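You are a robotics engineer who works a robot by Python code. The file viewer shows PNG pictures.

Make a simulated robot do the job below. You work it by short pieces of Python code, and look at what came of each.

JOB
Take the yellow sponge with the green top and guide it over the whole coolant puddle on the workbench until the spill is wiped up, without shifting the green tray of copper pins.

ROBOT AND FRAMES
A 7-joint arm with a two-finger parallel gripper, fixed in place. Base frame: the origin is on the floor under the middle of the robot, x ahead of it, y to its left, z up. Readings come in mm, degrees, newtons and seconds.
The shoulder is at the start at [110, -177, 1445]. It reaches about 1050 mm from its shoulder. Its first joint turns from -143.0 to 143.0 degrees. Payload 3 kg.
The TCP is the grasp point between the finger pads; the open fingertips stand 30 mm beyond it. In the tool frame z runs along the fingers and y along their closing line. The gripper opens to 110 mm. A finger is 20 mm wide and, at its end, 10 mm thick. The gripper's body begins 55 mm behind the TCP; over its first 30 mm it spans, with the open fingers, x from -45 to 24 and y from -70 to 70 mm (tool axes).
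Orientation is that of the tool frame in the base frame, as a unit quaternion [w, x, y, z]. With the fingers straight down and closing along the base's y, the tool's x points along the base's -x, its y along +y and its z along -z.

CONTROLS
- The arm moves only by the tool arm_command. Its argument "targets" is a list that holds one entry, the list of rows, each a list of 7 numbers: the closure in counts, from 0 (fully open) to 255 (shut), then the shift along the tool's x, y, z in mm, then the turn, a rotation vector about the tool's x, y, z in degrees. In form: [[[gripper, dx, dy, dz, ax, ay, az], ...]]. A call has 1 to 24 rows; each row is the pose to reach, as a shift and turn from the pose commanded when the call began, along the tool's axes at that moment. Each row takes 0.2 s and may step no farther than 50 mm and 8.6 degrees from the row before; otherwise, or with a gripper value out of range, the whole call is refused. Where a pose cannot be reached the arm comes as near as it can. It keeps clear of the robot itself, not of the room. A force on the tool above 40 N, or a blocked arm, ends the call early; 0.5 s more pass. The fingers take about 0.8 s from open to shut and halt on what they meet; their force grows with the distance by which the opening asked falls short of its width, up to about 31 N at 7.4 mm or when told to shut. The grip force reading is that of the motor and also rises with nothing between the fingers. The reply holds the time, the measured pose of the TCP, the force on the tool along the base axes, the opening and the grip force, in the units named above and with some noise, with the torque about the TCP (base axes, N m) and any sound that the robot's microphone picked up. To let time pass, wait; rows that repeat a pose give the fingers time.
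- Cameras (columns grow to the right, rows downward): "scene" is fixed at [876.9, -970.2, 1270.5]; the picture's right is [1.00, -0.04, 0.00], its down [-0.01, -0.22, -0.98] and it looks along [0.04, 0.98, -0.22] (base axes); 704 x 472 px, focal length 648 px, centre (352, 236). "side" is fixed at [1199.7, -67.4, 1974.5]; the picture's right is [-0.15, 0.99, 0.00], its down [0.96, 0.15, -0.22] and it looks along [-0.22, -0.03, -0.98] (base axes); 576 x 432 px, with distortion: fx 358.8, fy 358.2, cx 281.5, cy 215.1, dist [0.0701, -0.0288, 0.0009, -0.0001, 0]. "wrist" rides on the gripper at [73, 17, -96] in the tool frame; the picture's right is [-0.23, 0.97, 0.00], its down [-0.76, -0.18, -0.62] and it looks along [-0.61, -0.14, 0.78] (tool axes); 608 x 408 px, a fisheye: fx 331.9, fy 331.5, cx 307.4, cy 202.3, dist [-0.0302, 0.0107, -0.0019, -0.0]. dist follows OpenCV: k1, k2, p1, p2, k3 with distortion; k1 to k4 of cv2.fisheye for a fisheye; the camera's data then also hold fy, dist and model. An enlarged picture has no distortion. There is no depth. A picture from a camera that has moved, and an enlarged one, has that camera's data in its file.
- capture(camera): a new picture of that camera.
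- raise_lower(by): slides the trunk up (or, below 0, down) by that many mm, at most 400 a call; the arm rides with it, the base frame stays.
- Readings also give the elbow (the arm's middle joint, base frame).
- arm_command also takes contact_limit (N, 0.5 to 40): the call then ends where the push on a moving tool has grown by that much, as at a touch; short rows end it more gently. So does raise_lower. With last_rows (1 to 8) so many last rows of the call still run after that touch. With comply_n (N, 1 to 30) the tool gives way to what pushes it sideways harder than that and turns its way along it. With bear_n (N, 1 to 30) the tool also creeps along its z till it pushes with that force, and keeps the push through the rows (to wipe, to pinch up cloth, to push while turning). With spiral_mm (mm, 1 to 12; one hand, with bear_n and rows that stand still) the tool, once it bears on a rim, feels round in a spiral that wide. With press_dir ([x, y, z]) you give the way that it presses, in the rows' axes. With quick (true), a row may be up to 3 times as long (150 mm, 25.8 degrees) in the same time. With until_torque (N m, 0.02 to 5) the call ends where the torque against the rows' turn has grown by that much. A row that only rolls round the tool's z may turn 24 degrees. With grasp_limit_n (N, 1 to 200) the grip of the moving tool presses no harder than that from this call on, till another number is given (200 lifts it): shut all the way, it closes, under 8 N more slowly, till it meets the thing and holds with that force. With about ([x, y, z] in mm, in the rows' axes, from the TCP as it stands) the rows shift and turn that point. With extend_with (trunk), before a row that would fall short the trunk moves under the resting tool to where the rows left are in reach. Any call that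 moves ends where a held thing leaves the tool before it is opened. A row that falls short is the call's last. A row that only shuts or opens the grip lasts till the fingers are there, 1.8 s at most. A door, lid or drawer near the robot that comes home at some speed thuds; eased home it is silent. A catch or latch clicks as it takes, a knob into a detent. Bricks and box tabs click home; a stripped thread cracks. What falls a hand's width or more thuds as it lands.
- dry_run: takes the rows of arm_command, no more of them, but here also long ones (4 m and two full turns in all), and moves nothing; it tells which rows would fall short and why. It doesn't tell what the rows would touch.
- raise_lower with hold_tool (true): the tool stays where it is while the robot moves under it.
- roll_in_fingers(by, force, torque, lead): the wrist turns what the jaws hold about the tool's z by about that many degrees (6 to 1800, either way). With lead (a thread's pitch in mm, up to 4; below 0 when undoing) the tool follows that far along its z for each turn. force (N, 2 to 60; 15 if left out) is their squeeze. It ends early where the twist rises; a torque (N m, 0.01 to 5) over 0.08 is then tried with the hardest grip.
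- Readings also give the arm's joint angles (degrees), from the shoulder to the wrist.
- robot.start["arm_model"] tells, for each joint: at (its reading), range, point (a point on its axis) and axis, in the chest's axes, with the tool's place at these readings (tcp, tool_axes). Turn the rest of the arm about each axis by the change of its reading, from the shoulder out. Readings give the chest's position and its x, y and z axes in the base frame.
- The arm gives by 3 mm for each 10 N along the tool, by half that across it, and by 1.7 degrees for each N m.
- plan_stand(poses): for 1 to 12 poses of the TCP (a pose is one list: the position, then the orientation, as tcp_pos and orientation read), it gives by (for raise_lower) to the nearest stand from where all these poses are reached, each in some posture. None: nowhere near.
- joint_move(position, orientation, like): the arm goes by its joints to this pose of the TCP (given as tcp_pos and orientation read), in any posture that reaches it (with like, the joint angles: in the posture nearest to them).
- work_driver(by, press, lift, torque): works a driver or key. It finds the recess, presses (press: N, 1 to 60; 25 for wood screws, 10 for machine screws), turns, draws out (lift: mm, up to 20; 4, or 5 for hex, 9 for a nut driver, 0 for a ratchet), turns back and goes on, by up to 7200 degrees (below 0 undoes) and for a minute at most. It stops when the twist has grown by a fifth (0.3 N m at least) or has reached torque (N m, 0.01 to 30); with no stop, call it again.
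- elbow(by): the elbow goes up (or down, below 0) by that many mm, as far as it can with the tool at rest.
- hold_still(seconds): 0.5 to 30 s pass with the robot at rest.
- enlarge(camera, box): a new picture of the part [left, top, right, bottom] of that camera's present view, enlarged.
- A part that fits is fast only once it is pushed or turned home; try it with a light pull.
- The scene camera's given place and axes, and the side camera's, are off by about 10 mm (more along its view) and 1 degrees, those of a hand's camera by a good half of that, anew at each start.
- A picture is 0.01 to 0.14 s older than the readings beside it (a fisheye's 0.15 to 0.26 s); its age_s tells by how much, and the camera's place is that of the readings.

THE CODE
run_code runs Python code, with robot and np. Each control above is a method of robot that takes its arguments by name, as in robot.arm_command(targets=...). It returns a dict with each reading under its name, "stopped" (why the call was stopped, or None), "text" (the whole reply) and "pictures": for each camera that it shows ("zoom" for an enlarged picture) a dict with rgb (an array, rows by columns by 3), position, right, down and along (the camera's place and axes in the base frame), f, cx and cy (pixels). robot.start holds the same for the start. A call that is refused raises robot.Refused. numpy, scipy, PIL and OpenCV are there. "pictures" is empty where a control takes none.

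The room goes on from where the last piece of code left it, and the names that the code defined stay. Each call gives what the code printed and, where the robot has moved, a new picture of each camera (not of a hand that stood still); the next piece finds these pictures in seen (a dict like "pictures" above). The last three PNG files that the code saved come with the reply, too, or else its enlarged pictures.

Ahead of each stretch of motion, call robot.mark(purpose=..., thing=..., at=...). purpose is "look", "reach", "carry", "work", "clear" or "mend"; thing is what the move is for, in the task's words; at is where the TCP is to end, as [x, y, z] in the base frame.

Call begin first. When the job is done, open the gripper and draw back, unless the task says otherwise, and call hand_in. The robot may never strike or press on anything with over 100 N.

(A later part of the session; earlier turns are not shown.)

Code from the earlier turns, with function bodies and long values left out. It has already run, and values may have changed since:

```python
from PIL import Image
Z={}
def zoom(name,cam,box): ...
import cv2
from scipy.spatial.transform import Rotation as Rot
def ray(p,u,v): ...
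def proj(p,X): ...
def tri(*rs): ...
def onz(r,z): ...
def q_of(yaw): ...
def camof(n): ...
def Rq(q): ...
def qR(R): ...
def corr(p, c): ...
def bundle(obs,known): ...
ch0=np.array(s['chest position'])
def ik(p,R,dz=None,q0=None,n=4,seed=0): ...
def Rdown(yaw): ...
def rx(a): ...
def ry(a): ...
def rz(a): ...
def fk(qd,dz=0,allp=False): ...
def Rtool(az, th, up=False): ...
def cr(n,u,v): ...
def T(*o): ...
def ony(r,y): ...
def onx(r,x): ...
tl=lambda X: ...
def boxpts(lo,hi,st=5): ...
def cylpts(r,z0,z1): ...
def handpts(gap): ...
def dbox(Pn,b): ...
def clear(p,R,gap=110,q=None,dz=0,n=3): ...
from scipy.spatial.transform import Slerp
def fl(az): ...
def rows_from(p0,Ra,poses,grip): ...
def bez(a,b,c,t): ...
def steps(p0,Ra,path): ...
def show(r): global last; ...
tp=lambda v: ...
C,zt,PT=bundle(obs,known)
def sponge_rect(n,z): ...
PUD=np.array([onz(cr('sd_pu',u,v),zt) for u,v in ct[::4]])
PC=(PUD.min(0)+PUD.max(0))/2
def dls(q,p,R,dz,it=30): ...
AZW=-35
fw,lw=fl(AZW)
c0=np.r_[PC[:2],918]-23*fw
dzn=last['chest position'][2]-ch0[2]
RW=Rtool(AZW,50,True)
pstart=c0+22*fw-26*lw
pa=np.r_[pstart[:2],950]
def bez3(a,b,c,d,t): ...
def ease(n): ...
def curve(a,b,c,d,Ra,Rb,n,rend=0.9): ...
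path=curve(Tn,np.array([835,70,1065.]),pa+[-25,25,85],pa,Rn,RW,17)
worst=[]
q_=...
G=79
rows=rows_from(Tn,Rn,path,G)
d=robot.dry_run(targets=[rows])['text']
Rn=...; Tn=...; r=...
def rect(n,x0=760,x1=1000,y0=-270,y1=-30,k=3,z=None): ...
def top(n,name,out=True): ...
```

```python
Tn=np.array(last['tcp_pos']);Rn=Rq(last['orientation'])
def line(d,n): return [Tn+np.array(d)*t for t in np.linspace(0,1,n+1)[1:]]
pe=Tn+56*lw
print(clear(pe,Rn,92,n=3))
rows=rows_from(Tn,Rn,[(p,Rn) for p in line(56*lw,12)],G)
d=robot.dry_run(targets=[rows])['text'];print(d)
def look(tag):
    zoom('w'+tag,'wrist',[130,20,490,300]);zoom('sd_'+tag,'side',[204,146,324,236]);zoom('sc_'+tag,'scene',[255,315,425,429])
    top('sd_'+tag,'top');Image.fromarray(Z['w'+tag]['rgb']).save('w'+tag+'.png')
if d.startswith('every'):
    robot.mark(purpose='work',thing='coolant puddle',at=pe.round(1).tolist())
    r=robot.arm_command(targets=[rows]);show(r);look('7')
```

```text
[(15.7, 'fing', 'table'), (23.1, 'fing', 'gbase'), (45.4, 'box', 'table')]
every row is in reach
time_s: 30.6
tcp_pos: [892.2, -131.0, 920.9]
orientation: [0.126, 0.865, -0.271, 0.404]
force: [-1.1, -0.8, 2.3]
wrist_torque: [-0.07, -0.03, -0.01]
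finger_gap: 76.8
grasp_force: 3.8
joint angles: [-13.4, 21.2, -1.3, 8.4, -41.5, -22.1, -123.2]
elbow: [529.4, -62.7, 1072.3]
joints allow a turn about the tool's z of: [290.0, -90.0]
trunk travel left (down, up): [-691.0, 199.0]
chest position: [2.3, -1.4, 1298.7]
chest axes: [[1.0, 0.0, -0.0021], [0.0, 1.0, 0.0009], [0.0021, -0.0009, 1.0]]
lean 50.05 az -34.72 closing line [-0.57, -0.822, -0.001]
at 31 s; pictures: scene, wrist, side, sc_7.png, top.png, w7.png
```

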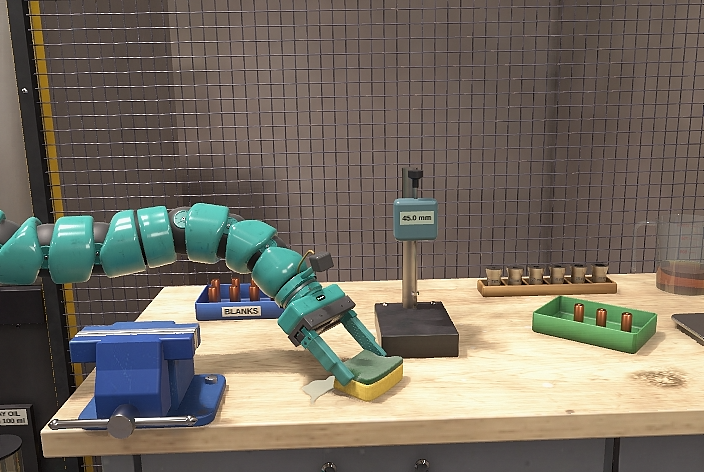

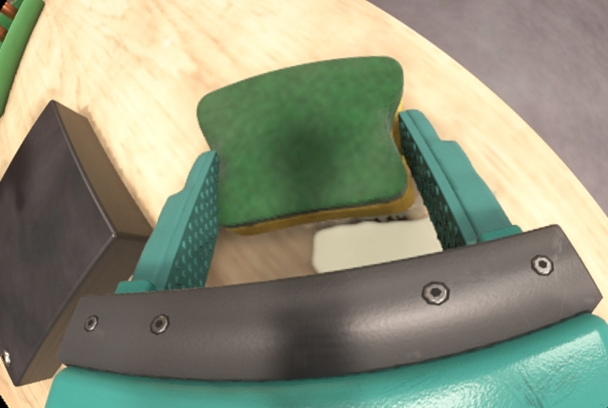

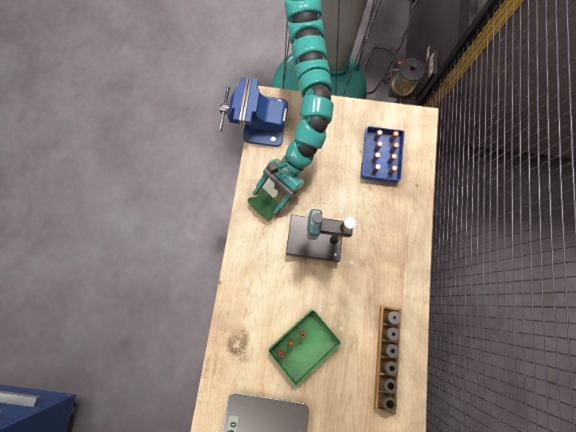

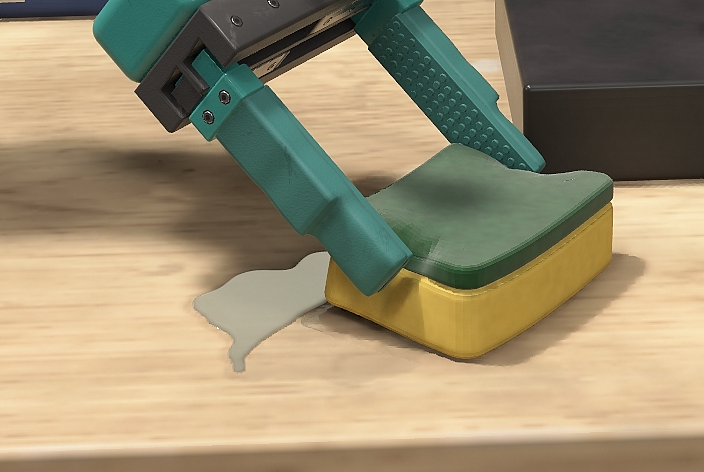

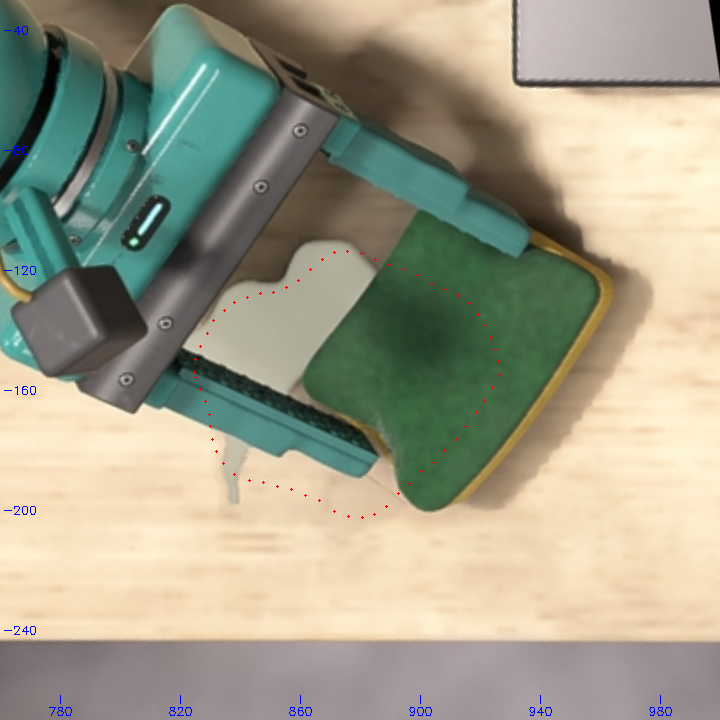

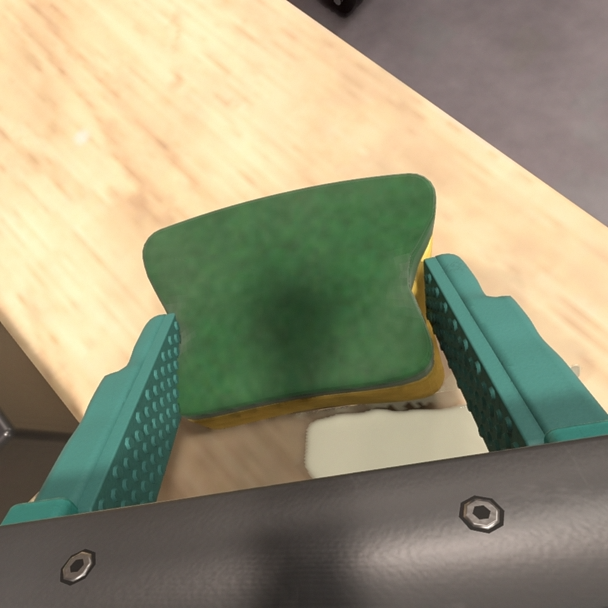

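```python
from scipy.ndimage import gaussian_filter1d
def polyline(P_,step,rad=5):
    P_=np.array(P_,float);L=np.r_[0,np.cumsum(np.linalg.norm(np.diff(P_,axis=0),axis=1))]
    ss=np.linspace(0,L[-1],int(L[-1])+1);Q=np.c_[[np.interp(ss,L,P_[:,i]) for i in range(3)]].T
    n=min(4*rad,len(Q)-1);Qp=np.vstack([2*Q[0]-Q[n:0:-1],Q,2*Q[-1]-Q[-2:-n-2:-1]]);Q=gaussian_filter1d(Qp,rad,axis=0)[n:-n]
    L=np.r_[0,np.cumsum(np.linalg.norm(np.diff(Q,axis=0),axis=1))];m=min(24,int(np.ceil(L[-1]/step)))
    ss=np.linspace(0,L[-1],m+1)[1:];return list(np.c_[[np.interp(ss,L,Q[:,i]) for i in range(3)]].T)
def wipe(ds,step=5,rad=6,tag='x'):
    Tn=np.array(last['tcp_pos']);Rn=Rq(last['orientation']);dzn=last['chest position'][2]-ch0[2]
    pp=polyline([Tn]+[Tn+a*fw+b*lw+[0,0,c] for a,b,c in ds],step,rad)
    q_=np.array(last['joint angles']);worst=[]
    for p in pp:
        q_,e=dls(q_,p,Rn,dzn);worst+=[c for c in clear(p,Rn,92,q_,dzn,n=5) if c[2]!='table'][:1]
    rows=rows_from(Tn,Rn,[(p,Rn) for p in pp],G);d=robot.dry_run(targets=[rows])['text'];print(len(rows),min(worst),d)
    if d.startswith('every') and min(worst)[0]>12:
        robot.mark(purpose='work',thing='coolant puddle',at=pp[-1].round(1).tolist())
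        r=robot.arm_command(targets=[rows]);show(r);look(tag)
wipe([(-57,0,-.5),(-57,-56,-.5)],tag='8')
```

```text
22 (24.1, 'fing', 'gbase') every row is in reach
time_s: 35.3
tcp_pos: [816.3, -142.1, 919.6]
orientation: [0.122, 0.865, -0.271, 0.404]
force: [2.2, 1.6, 2.9]
wrist_torque: [0.01, -0.1, 0.05]
finger_gap: 76.8
grasp_force: 3.7
joint angles: [-13.6, 14.2, -2.6, 18.7, -40.4, -27.2, -136.7]
elbow: [457.8, -71.0, 1003.1]
joints allow a turn about the tool's z of: [310.0, -40.0]
trunk travel left (down, up): [-691.0, 199.0]
chest position: [1.8, -1.3, 1298.7]
chest axes: [[1.0, 0.0, -0.0017], [0.0, 1.0, 0.0008], [0.0017, -0.0008, 1.0]]
lean 49.93 az -34.2 closing line [-0.568, -0.823, -0.008]
at 35 s; pictures: scene, wrist, side, sc_8.png, top.png, w8.png
```

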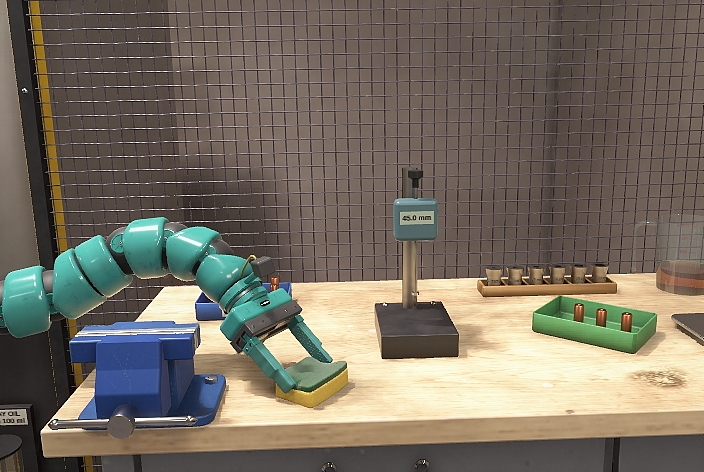

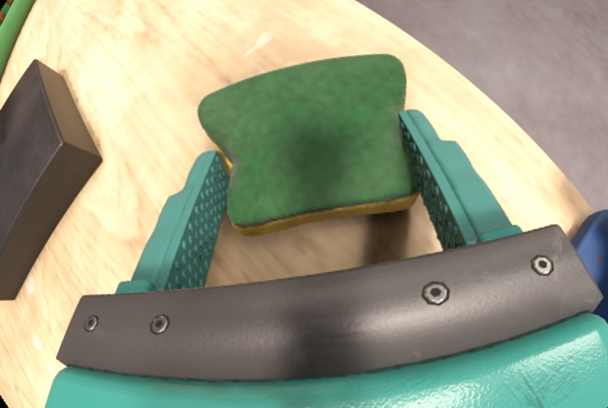

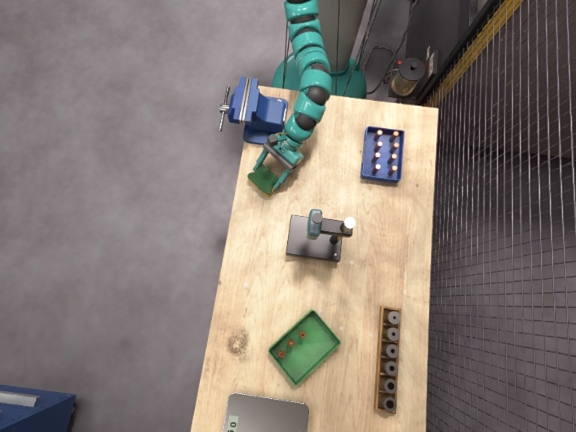

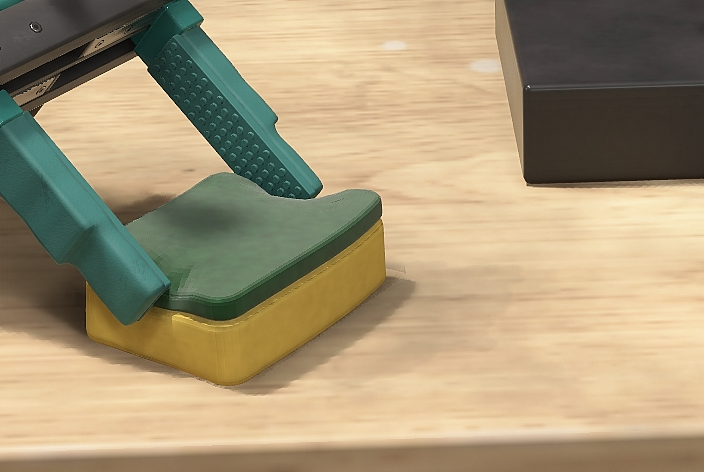

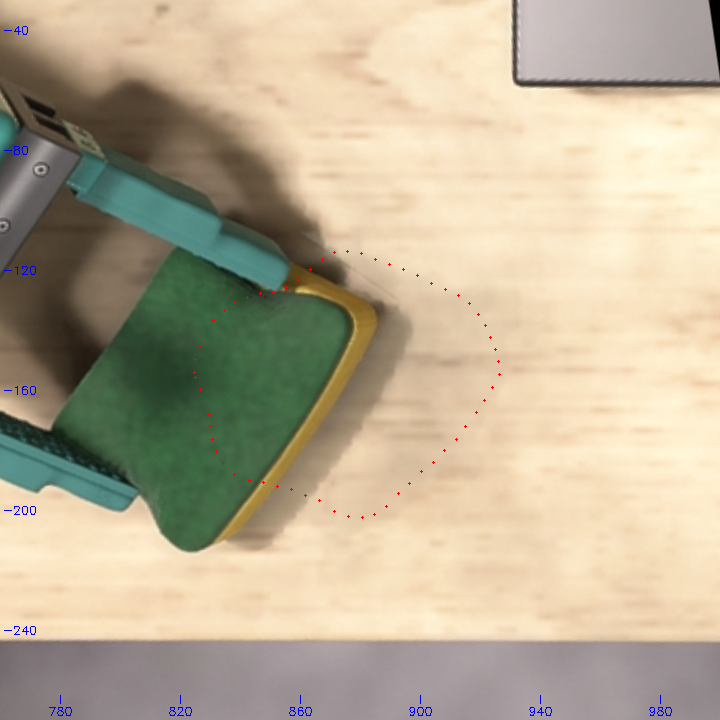

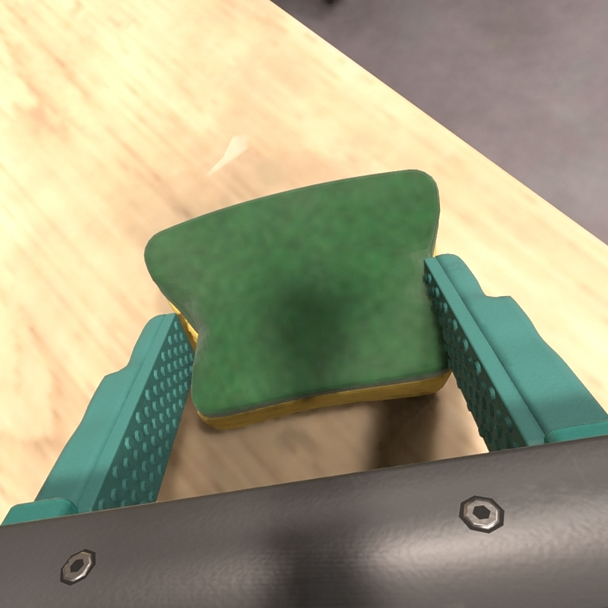

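```python
print('shiny patch',onz(cr('w8',230,155),zt))
zoom('w8b','wrist',[190,0,340,100])
zoom('sc_8b','scene',[282,350,400,429])
zoom('sd_8b','side',[214,158,310,230])
def diff(a,b,name,k=4):
    A=cv2.GaussianBlur(Z[a]['rgb'].astype(np.float32),(0,0),1);B=cv2.GaussianBlur(Z[b]['rgb'].astype(np.float32),(0,0),1)
    D=np.log(A+5)-np.log(B+5);D-=np.median(D.reshape(-1,3),axis=0)
    Image.fromarray(np.hstack([Z[a]['rgb'],np.uint8(np.clip(128+255*k*D,0,255))])).save(name+'.png')
diff('sd_8b','sd_pu','sd_8b');diff('sc_8b','sc_pu','sc_8b')
```

```text
shiny patch [ 914.  -182.7  878.9]
at 35 s; pictures: w8b.png, sd_8b.png, sc_8b.png
```

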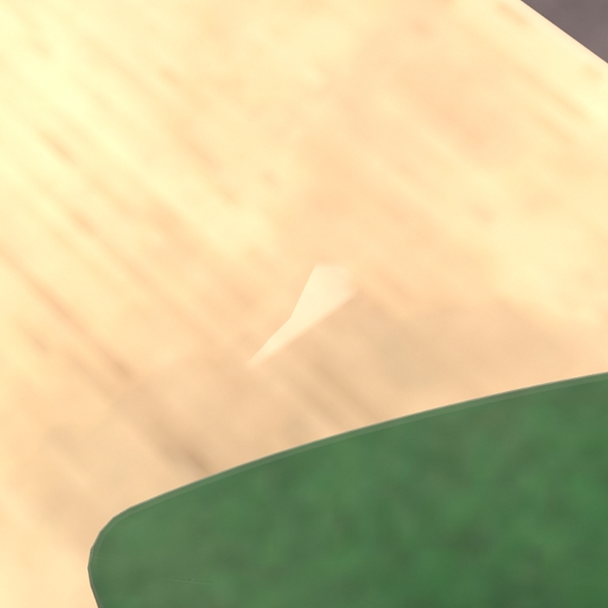

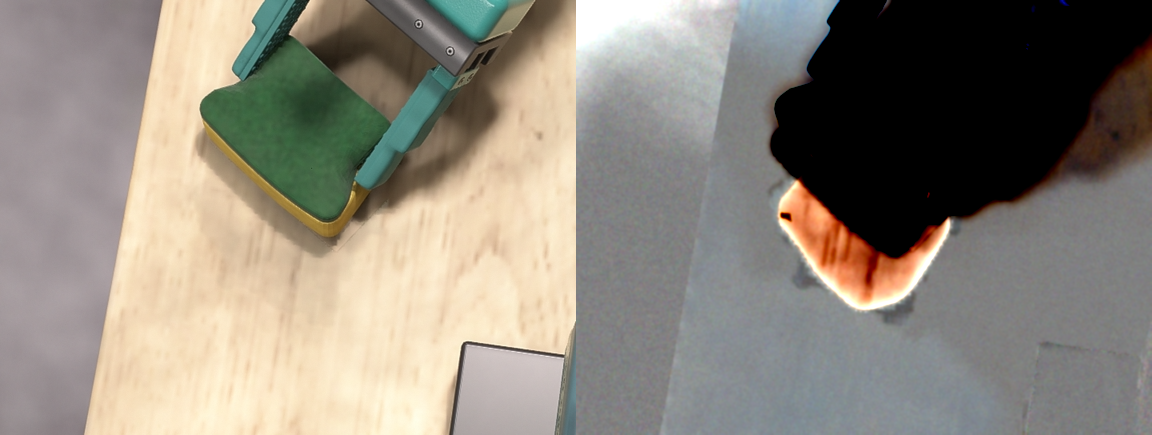

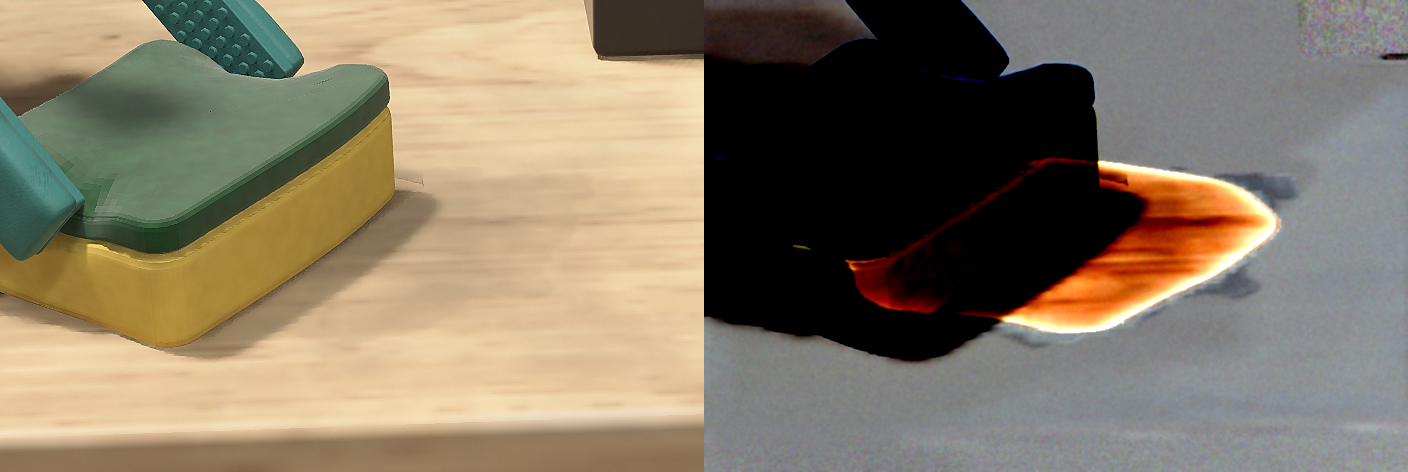

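```python
wipe([(57,0,0),(57,52,0)],step=6,tag='9')
zoom('sc_9b','scene',[282,350,400,429])
diff('sc_9b','sc_pu','sc_9b')
```

```text
18 (24.7, 'fing', 'gbase') every row is in reach
time_s: 39.2
tcp_pos: [889.9, -135.3, 918.0]
orientation: [0.128, 0.865, -0.272, 0.402]
force: [-1.6, -2.3, 3.6]
wrist_torque: [-0.18, -0.03, -0.1]
finger_gap: 76.8
grasp_force: 4.0
joint angles: [-13.5, 20.8, -1.0, 8.9, -41.0, -22.2, -124.1]
elbow: [527.5, -65.5, 1063.0]
joints allow a turn about the tool's z of: [290.0, -90.0]
trunk travel left (down, up): [-691.0, 199.0]
chest position: [1.9, -1.6, 1298.7]
chest axes: [[1.0, -0.0001, -0.0018], [0.0001, 1.0, 0.001], [0.0018, -0.001, 1.0]]
lean 49.9 az -35.12 closing line [-0.573, -0.819, 0.003]
at 39 s; pictures: scene, wrist, side, top.png, w9.png, sc_9b.png
```

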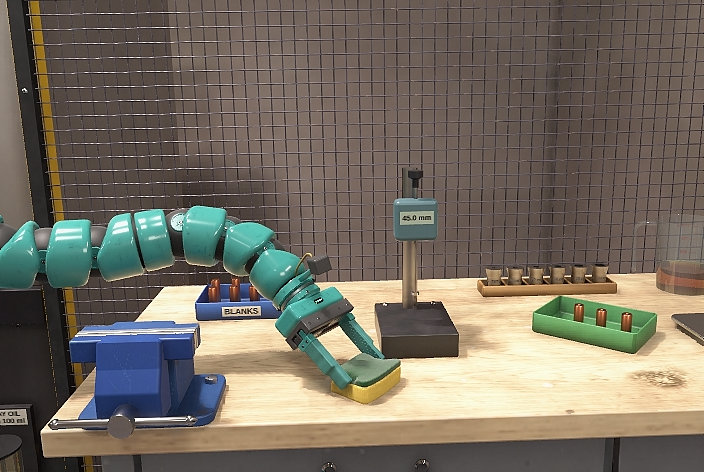

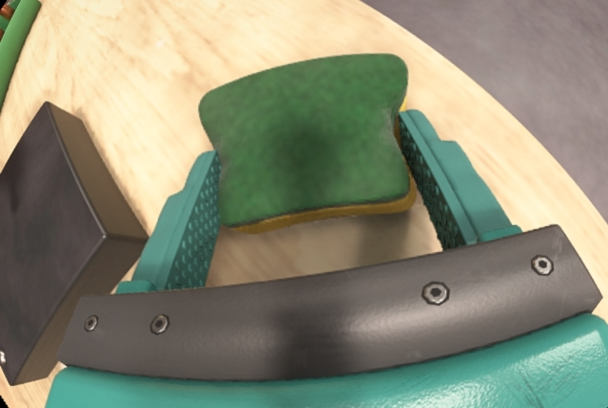

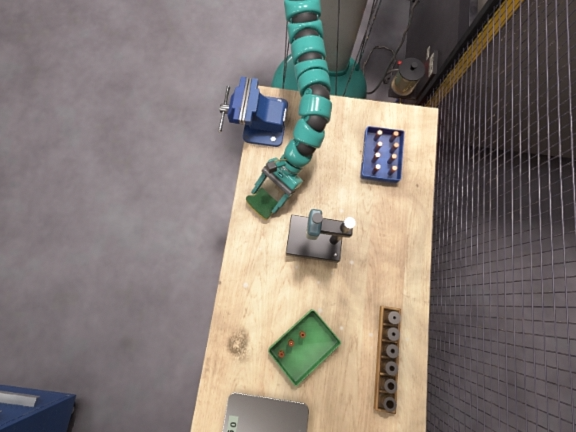

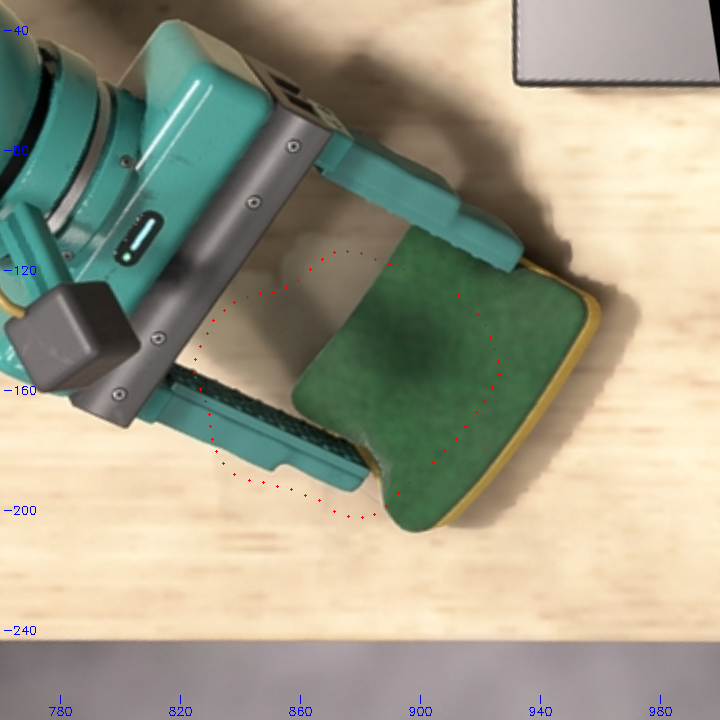

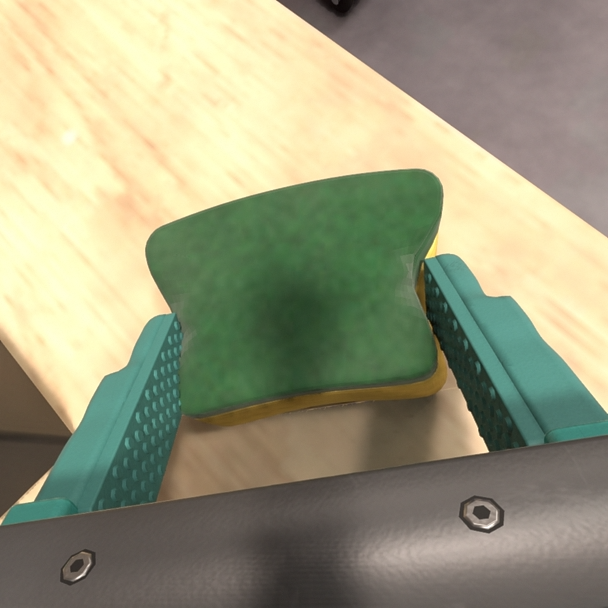

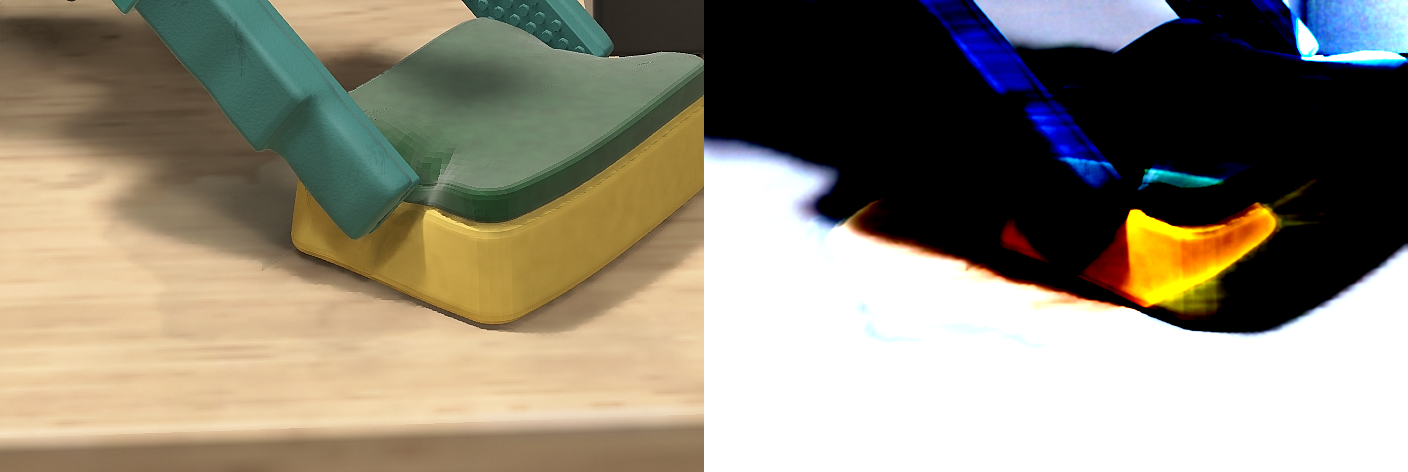

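```python
wipe([(-30,-6,0),(-60,-24,0)],step=6,tag='10')
zoom('sc_10b','scene',[282,350,400,429])
def diff(a,b,name,k=4,ref=None):
    A=cv2.GaussianBlur(Z[a]['rgb'].astype(np.float32),(0,0),1);B=cv2.GaussianBlur(Z[b]['rgb'].astype(np.float32),(0,0),1)
    D=np.log(A+5)-np.log(B+5);S=D if ref is None else D[ref[1]:ref[3],ref[0]:ref[2]];D-=np.median(S.reshape(-1,3),axis=0)
    Image.fromarray(np.hstack([Z[a]['rgb'],np.uint8(np.clip(128+255*k*D,0,255))])).save(name+'.png')
diff('sc_10b','sc_8b','sc_10b',k=8,ref=(550,330,700,400))
```

```text
11 (30.2, 'fing', 'gbase') every row is in reach
time_s: 41.8
tcp_pos: [828.3, -119.4, 918.2]
orientation: [0.125, 0.864, -0.271, 0.405]
force: [2.8, -0.2, 3.9]
wrist_torque: [-0.01, -0.18, 0.03]
finger_gap: 76.8
grasp_force: 3.2
joint angles: [-15.4, 15.6, -2.5, 16.7, -41.7, -26.6, -132.6]
elbow: [470.7, -57.8, 1013.5]
joints allow a turn about the tool's z of: [300.0, -40.0]
trunk travel left (down, up): [-691.0, 199.0]
chest position: [1.9, -1.3, 1298.7]
chest axes: [[1.0, 0.0, -0.0019], [0.0, 1.0, 0.0008], [0.0019, -0.0008, 1.0]]
lean 50.17 az -34.57 closing line [-0.57, -0.822, -0.004]
at 42 s; pictures: scene, wrist, side, top.png, w10.png, sc_10b.png
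```

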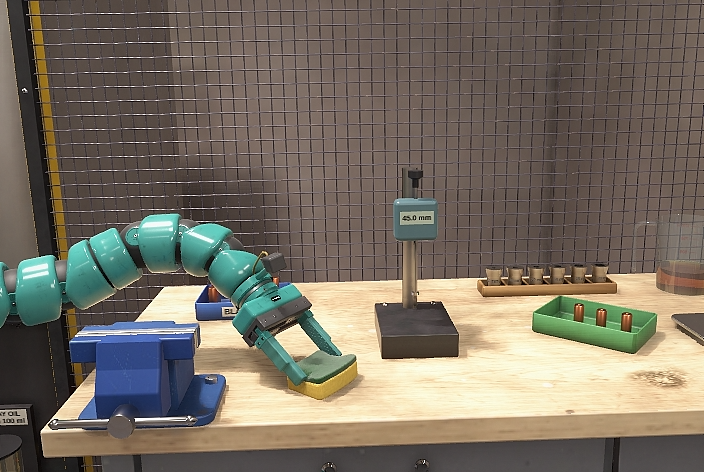

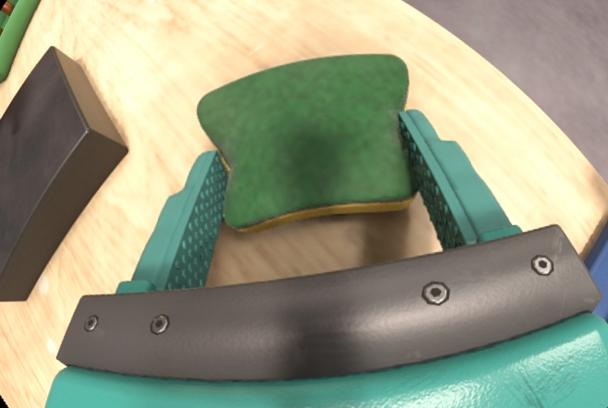

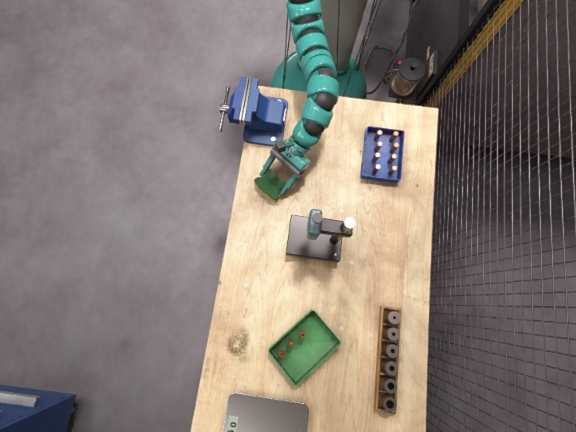

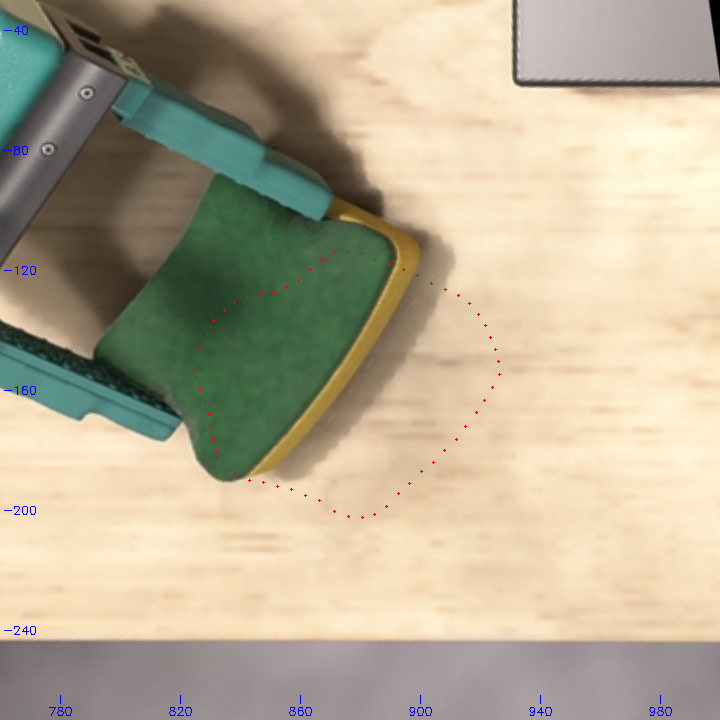

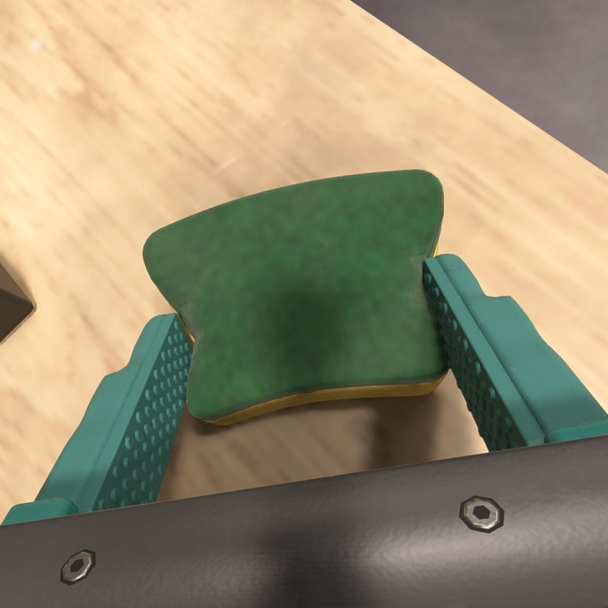

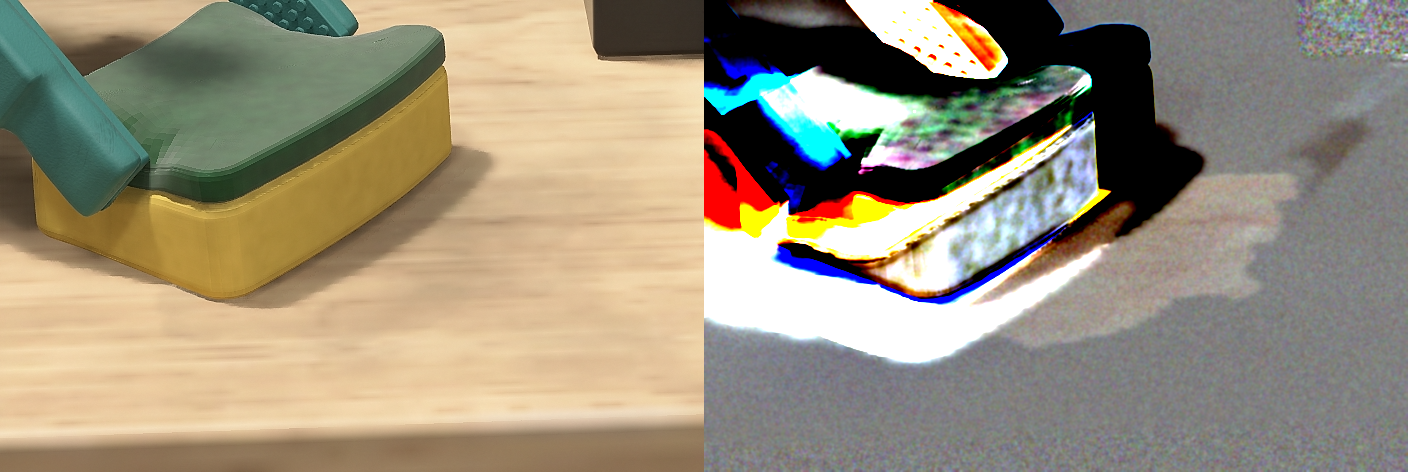

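```python
Tn=np.array(last['tcp_pos']);Rn=Rq(last['orientation']);dzn=last['chest position'][2]-ch0[2]
RH=Rtool(-3,50,True);phome=np.array([858,202,927.])
pb=np.array([828,-55,975.]);Rb=Rtool(-29,50,True)
path=curve(Tn,Tn+[0,0,35],pb+[0,-35,-14],pb,Rn,Rb,10,rend=1)
rows=rows_from(Tn,Rn,path,G);d=robot.dry_run(targets=[rows])['text'];print(d,[p.round().tolist() for p,R in path])
if d.startswith('every'):
    robot.mark(purpose='carry',thing='yellow sponge with the green top',at=phome.tolist())
    r=robot.arm_command(targets=[rows]);show(r)
    zoom('sd_11','side',[204,146,324,236]);top('sd_11','top',out=False);zoom('sc_11b','scene',[282,350,400,429]);zoom('sc_11','scene',[240,265,400,372])
```

```text
every row is in reach [[828.0, -119.0, 922.0], [828.0, -118.0, 929.0], [828.0, -115.0, 939.0], [828.0, -107.0, 949.0], [828.0, -97.0, 956.0], [828.0, -86.0, 962.0], [828.0, -75.0, 967.0], [828.0, -65.0, 971.0], [828.0, -58.0, 974.0], [828.0, -55.0, 975.0]]
time_s: 44.2
tcp_pos: [827.3, -56.1, 974.1]
orientation: [0.106, 0.878, -0.228, 0.407]
force: [0.9, 0.1, -0.4]
wrist_torque: [0.02, 0.0, -0.02]
finger_gap: 76.5
grasp_force: 2.4
joint angles: [-19.0, 17.0, -3.8, 17.7, -42.2, -28.6, -138.4]
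elbow: [471.5, -18.8, 1050.0]
joints allow a turn about the tool's z of: [310.0, -30.0]
trunk travel left (down, up): [-691.0, 199.0]
chest position: [2.2, -1.2, 1298.7]
chest axes: [[1.0, 0.0, -0.0021], [0.0, 1.0, 0.0007], [0.0021, -0.0007, 1.0]]
lean 49.75 az -29.16 closing line [-0.487, -0.874, 0.001]
at 44 s; pictures: scene, wrist, side, top.png, sc_11b.png, sc_11.png
```

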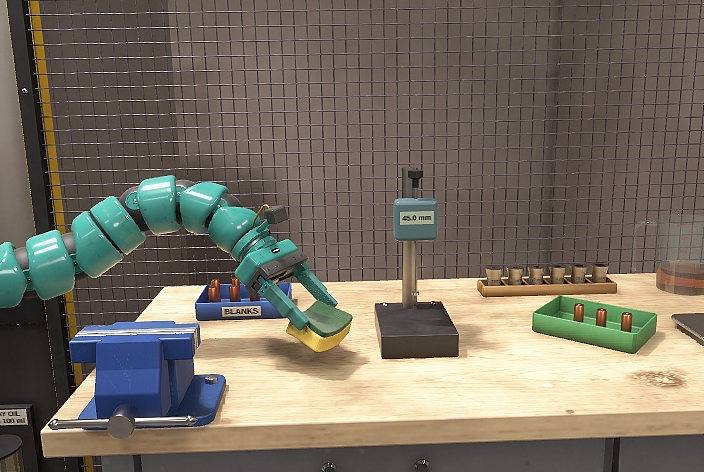

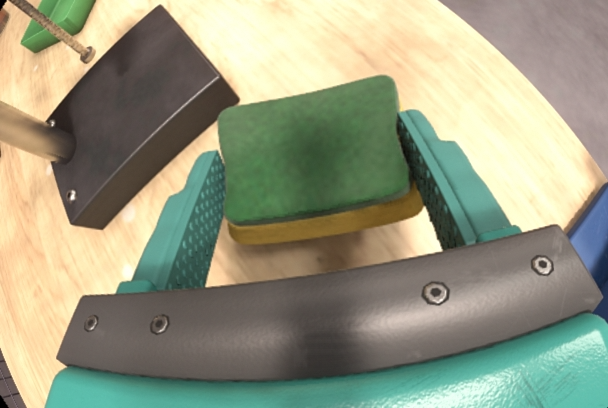

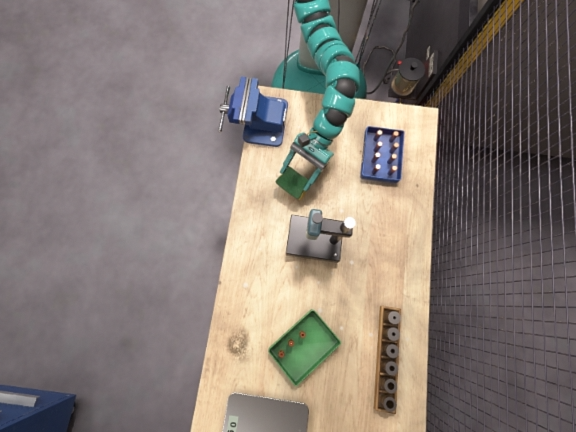

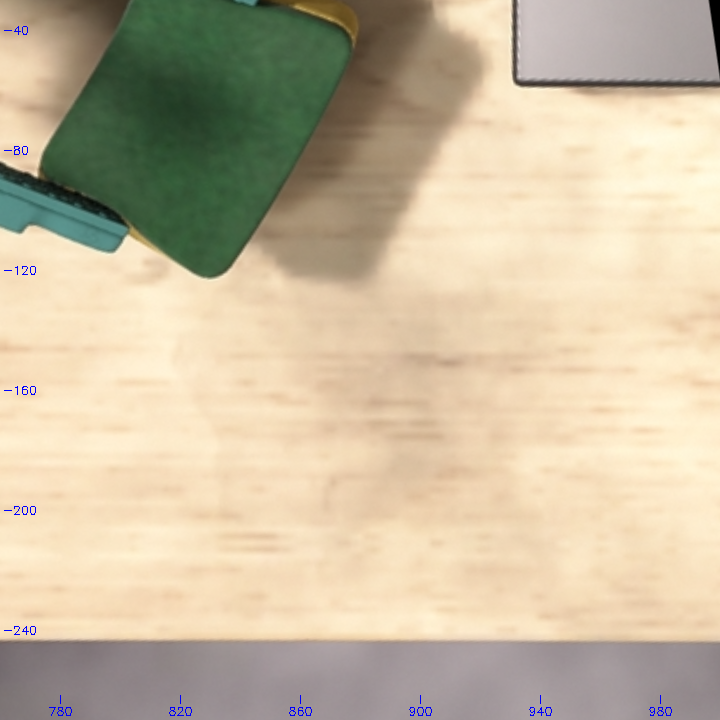

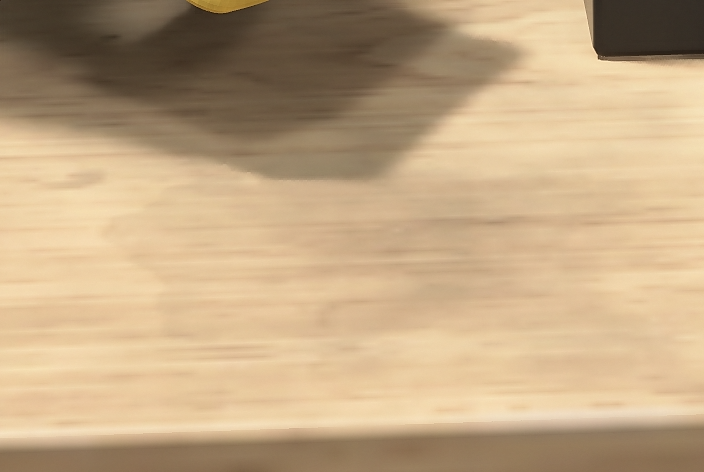

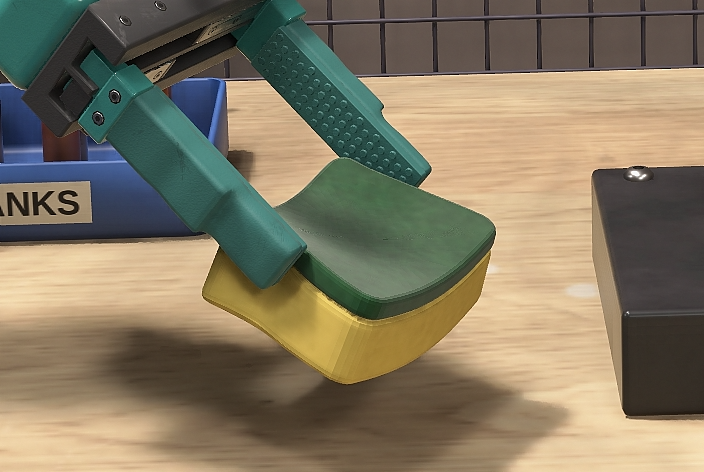

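```python
Tn=np.array(last['tcp_pos']);Rn=Rq(last['orientation']);dzn=last['chest position'][2]-ch0[2]
RH=Rtool(-4,50,True);phome=np.array([858,204,928.])
pa=np.r_[phome[:2],1062]
path=curve(Tn,Tn+[0,70,30],pa+[-18,-80,-12],pa,Rn,RH,12,rend=1)
q_=np.array(last['joint angles']);worst=[]
for p,R in path:
    q_,e=dls(q_,p,R,dzn);worst.append(clear(p,R,92,q_,dzn,n=1)[0])
rows=rows_from(Tn,Rn,path,G);d=robot.dry_run(targets=[rows])['text'];print(d,min(worst),steps(Tn,Rn,path))
if d.startswith('every') and min(worst)[0]>20:
    robot.mark(purpose='carry',thing='yellow sponge with the green top',at=phome.tolist())
    r=robot.arm_command(targets=[rows]);show(r)
    Tn=np.array(r['tcp_pos']);Rn=Rq(r['orientation']);by=phome[2]-Tn[2]
    c=clear(Tn+[0,0,by],Rn,110,np.array(r['joint angles']),dzn+by);print(c)
    if not r['stopped'] and c[0][0]>7:
        r=robot.raise_lower(by=float(by));show(r)
    zoom('sc_12','scene',[250,245,375,329]);zoom('sd_12','side',[204,146,324,236]);top('sd_12','top',out=False)
```

```text
every row is in reach (71.5, 'fing', 'table') (np.float64(29.414876824125603), np.float64(2.6653008214636777))
time_s: 47.9
tcp_pos: [858.7, 204.0, 1061.6]
orientation: [0.014, 0.906, -0.03, 0.422]
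force: [0.3, 0.2, -0.1]
wrist_torque: [-0.04, 0.02, 0.01]
finger_gap: 76.5
grasp_force: 2.6
joint angles: [-25.1, 28.3, -7.7, 3.9, -37.3, -21.7, -131.2]
elbow: [497.8, 88.4, 1197.4]
joints allow a turn about the tool's z of: [300.0, -50.0]
trunk travel left (down, up): [-691.0, 199.0]
chest position: [3.4, -0.0, 1298.5]
chest axes: [[1.0, 0.0, -0.0023], [0.0, 1.0, 0.0001], [0.0023, -0.0001, 1.0]]
lean 49.95 az -3.8 closing line [-0.066, -0.998, 0.0]
[(10.1, 'box', 'pin1'), (13.5, 'box', 'pin2'), (15.9, 'box', 'tray')]
time_s: 50.6
tcp_pos: [858.0, 203.3, 929.5]
orientation: [0.014, 0.906, -0.03, 0.422]
force: [-1.1, -0.4, 1.3]
wrist_torque: [0.0, -0.04, 0.02]
finger_gap: 76.6
grasp_force: 3.0
joint angles: [-24.1, 28.5, -8.4, 3.6, -37.7, -21.5, -130.4]
elbow: [499.0, 89.8, 1069.2]
trunk travel left (down, up): [-557.0, 333.0]
chest position: [2.6, 0.4, 1168.1]
chest axes: [[1.0, 0.0, -0.002], [0.0, 1.0, 0.0001], [0.002, -0.0001, 1.0]]
lean 49.95 az -3.8 closing line [-0.066, -0.998, 0.0]
at 51 s; pictures: scene, wrist, side, sc_12.png, sd_12.png, top.png
```

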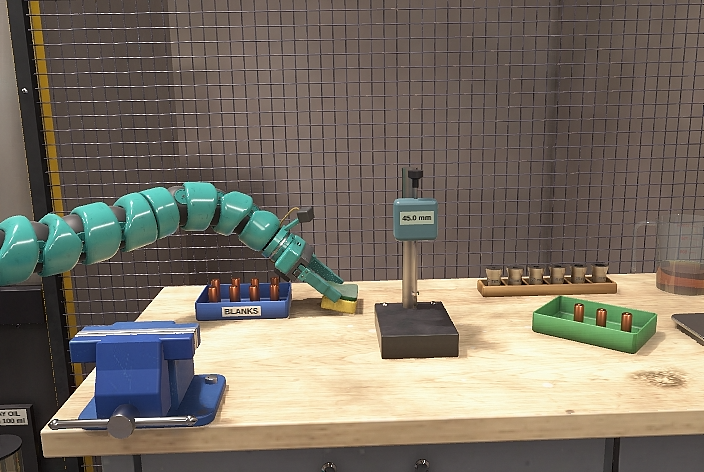

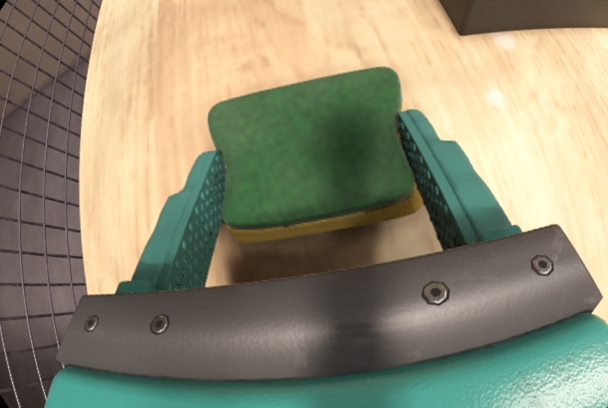

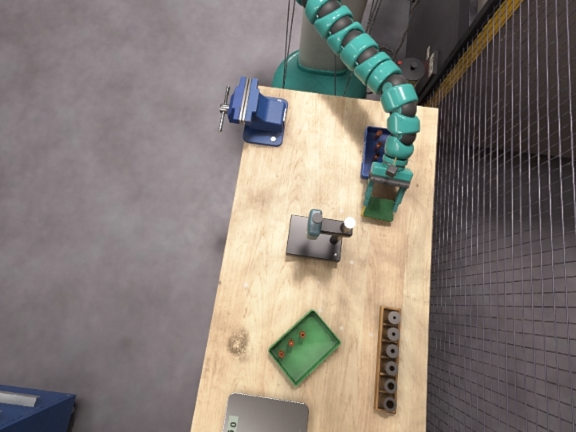

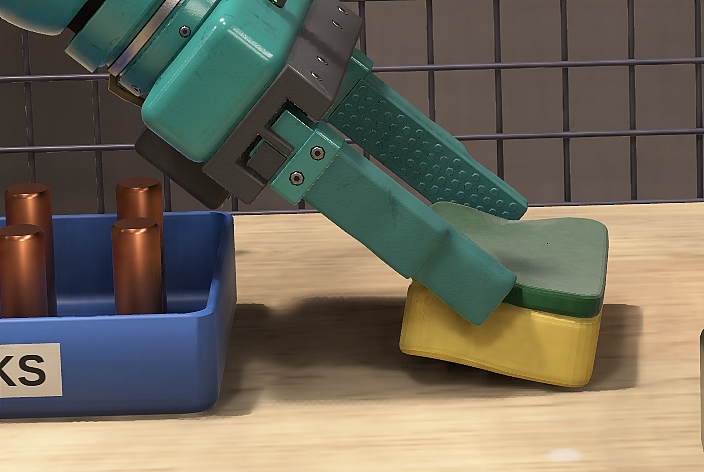

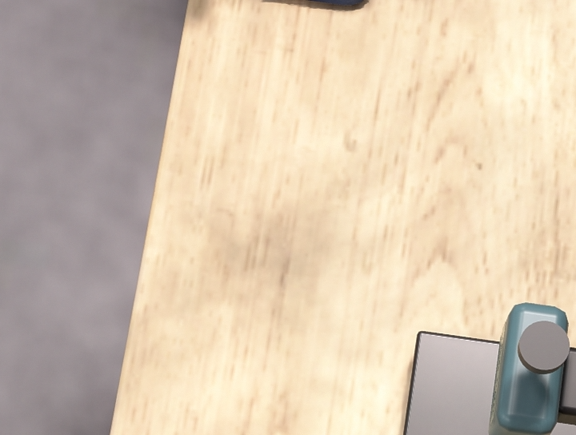

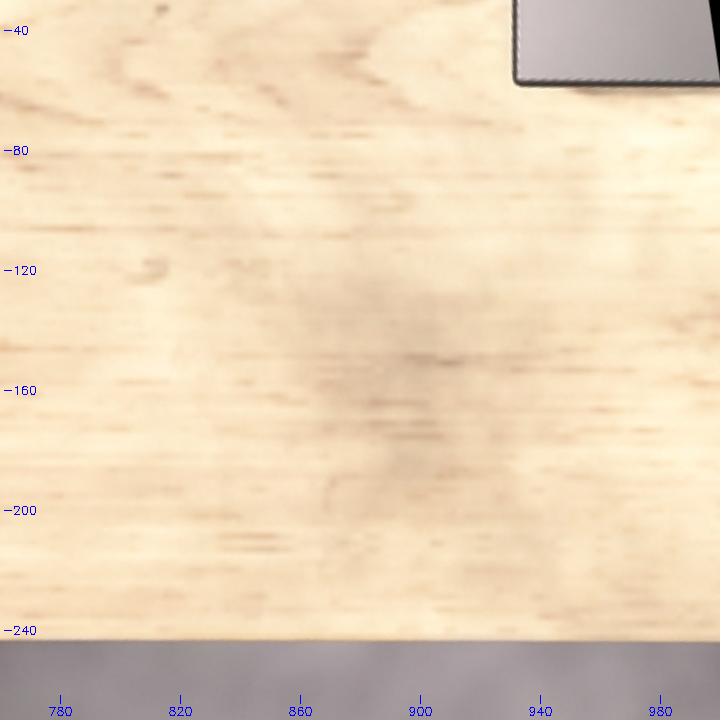

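```python
zoom('sc_12b','scene',[282,350,400,429]);zoom('sd_12b','side',[214,158,310,230])
diff('sc_12b','sc_pu','sc_12b',k=6,ref=(550,330,700,400));diff('sd_12b','sd_pu','sd_12b',k=6,ref=(150,330,400,430))
a=rect('sd_pu');b=rect('sd_12b');o=np.hstack([a,b]).astype(float)
Image.fromarray(np.uint8(np.clip((o-[170,150,120])*2.6,0,255))).save('cmp.png')
```

```text
at 51 s; pictures: sc_12b.png, sd_12b.png, cmp.png
```

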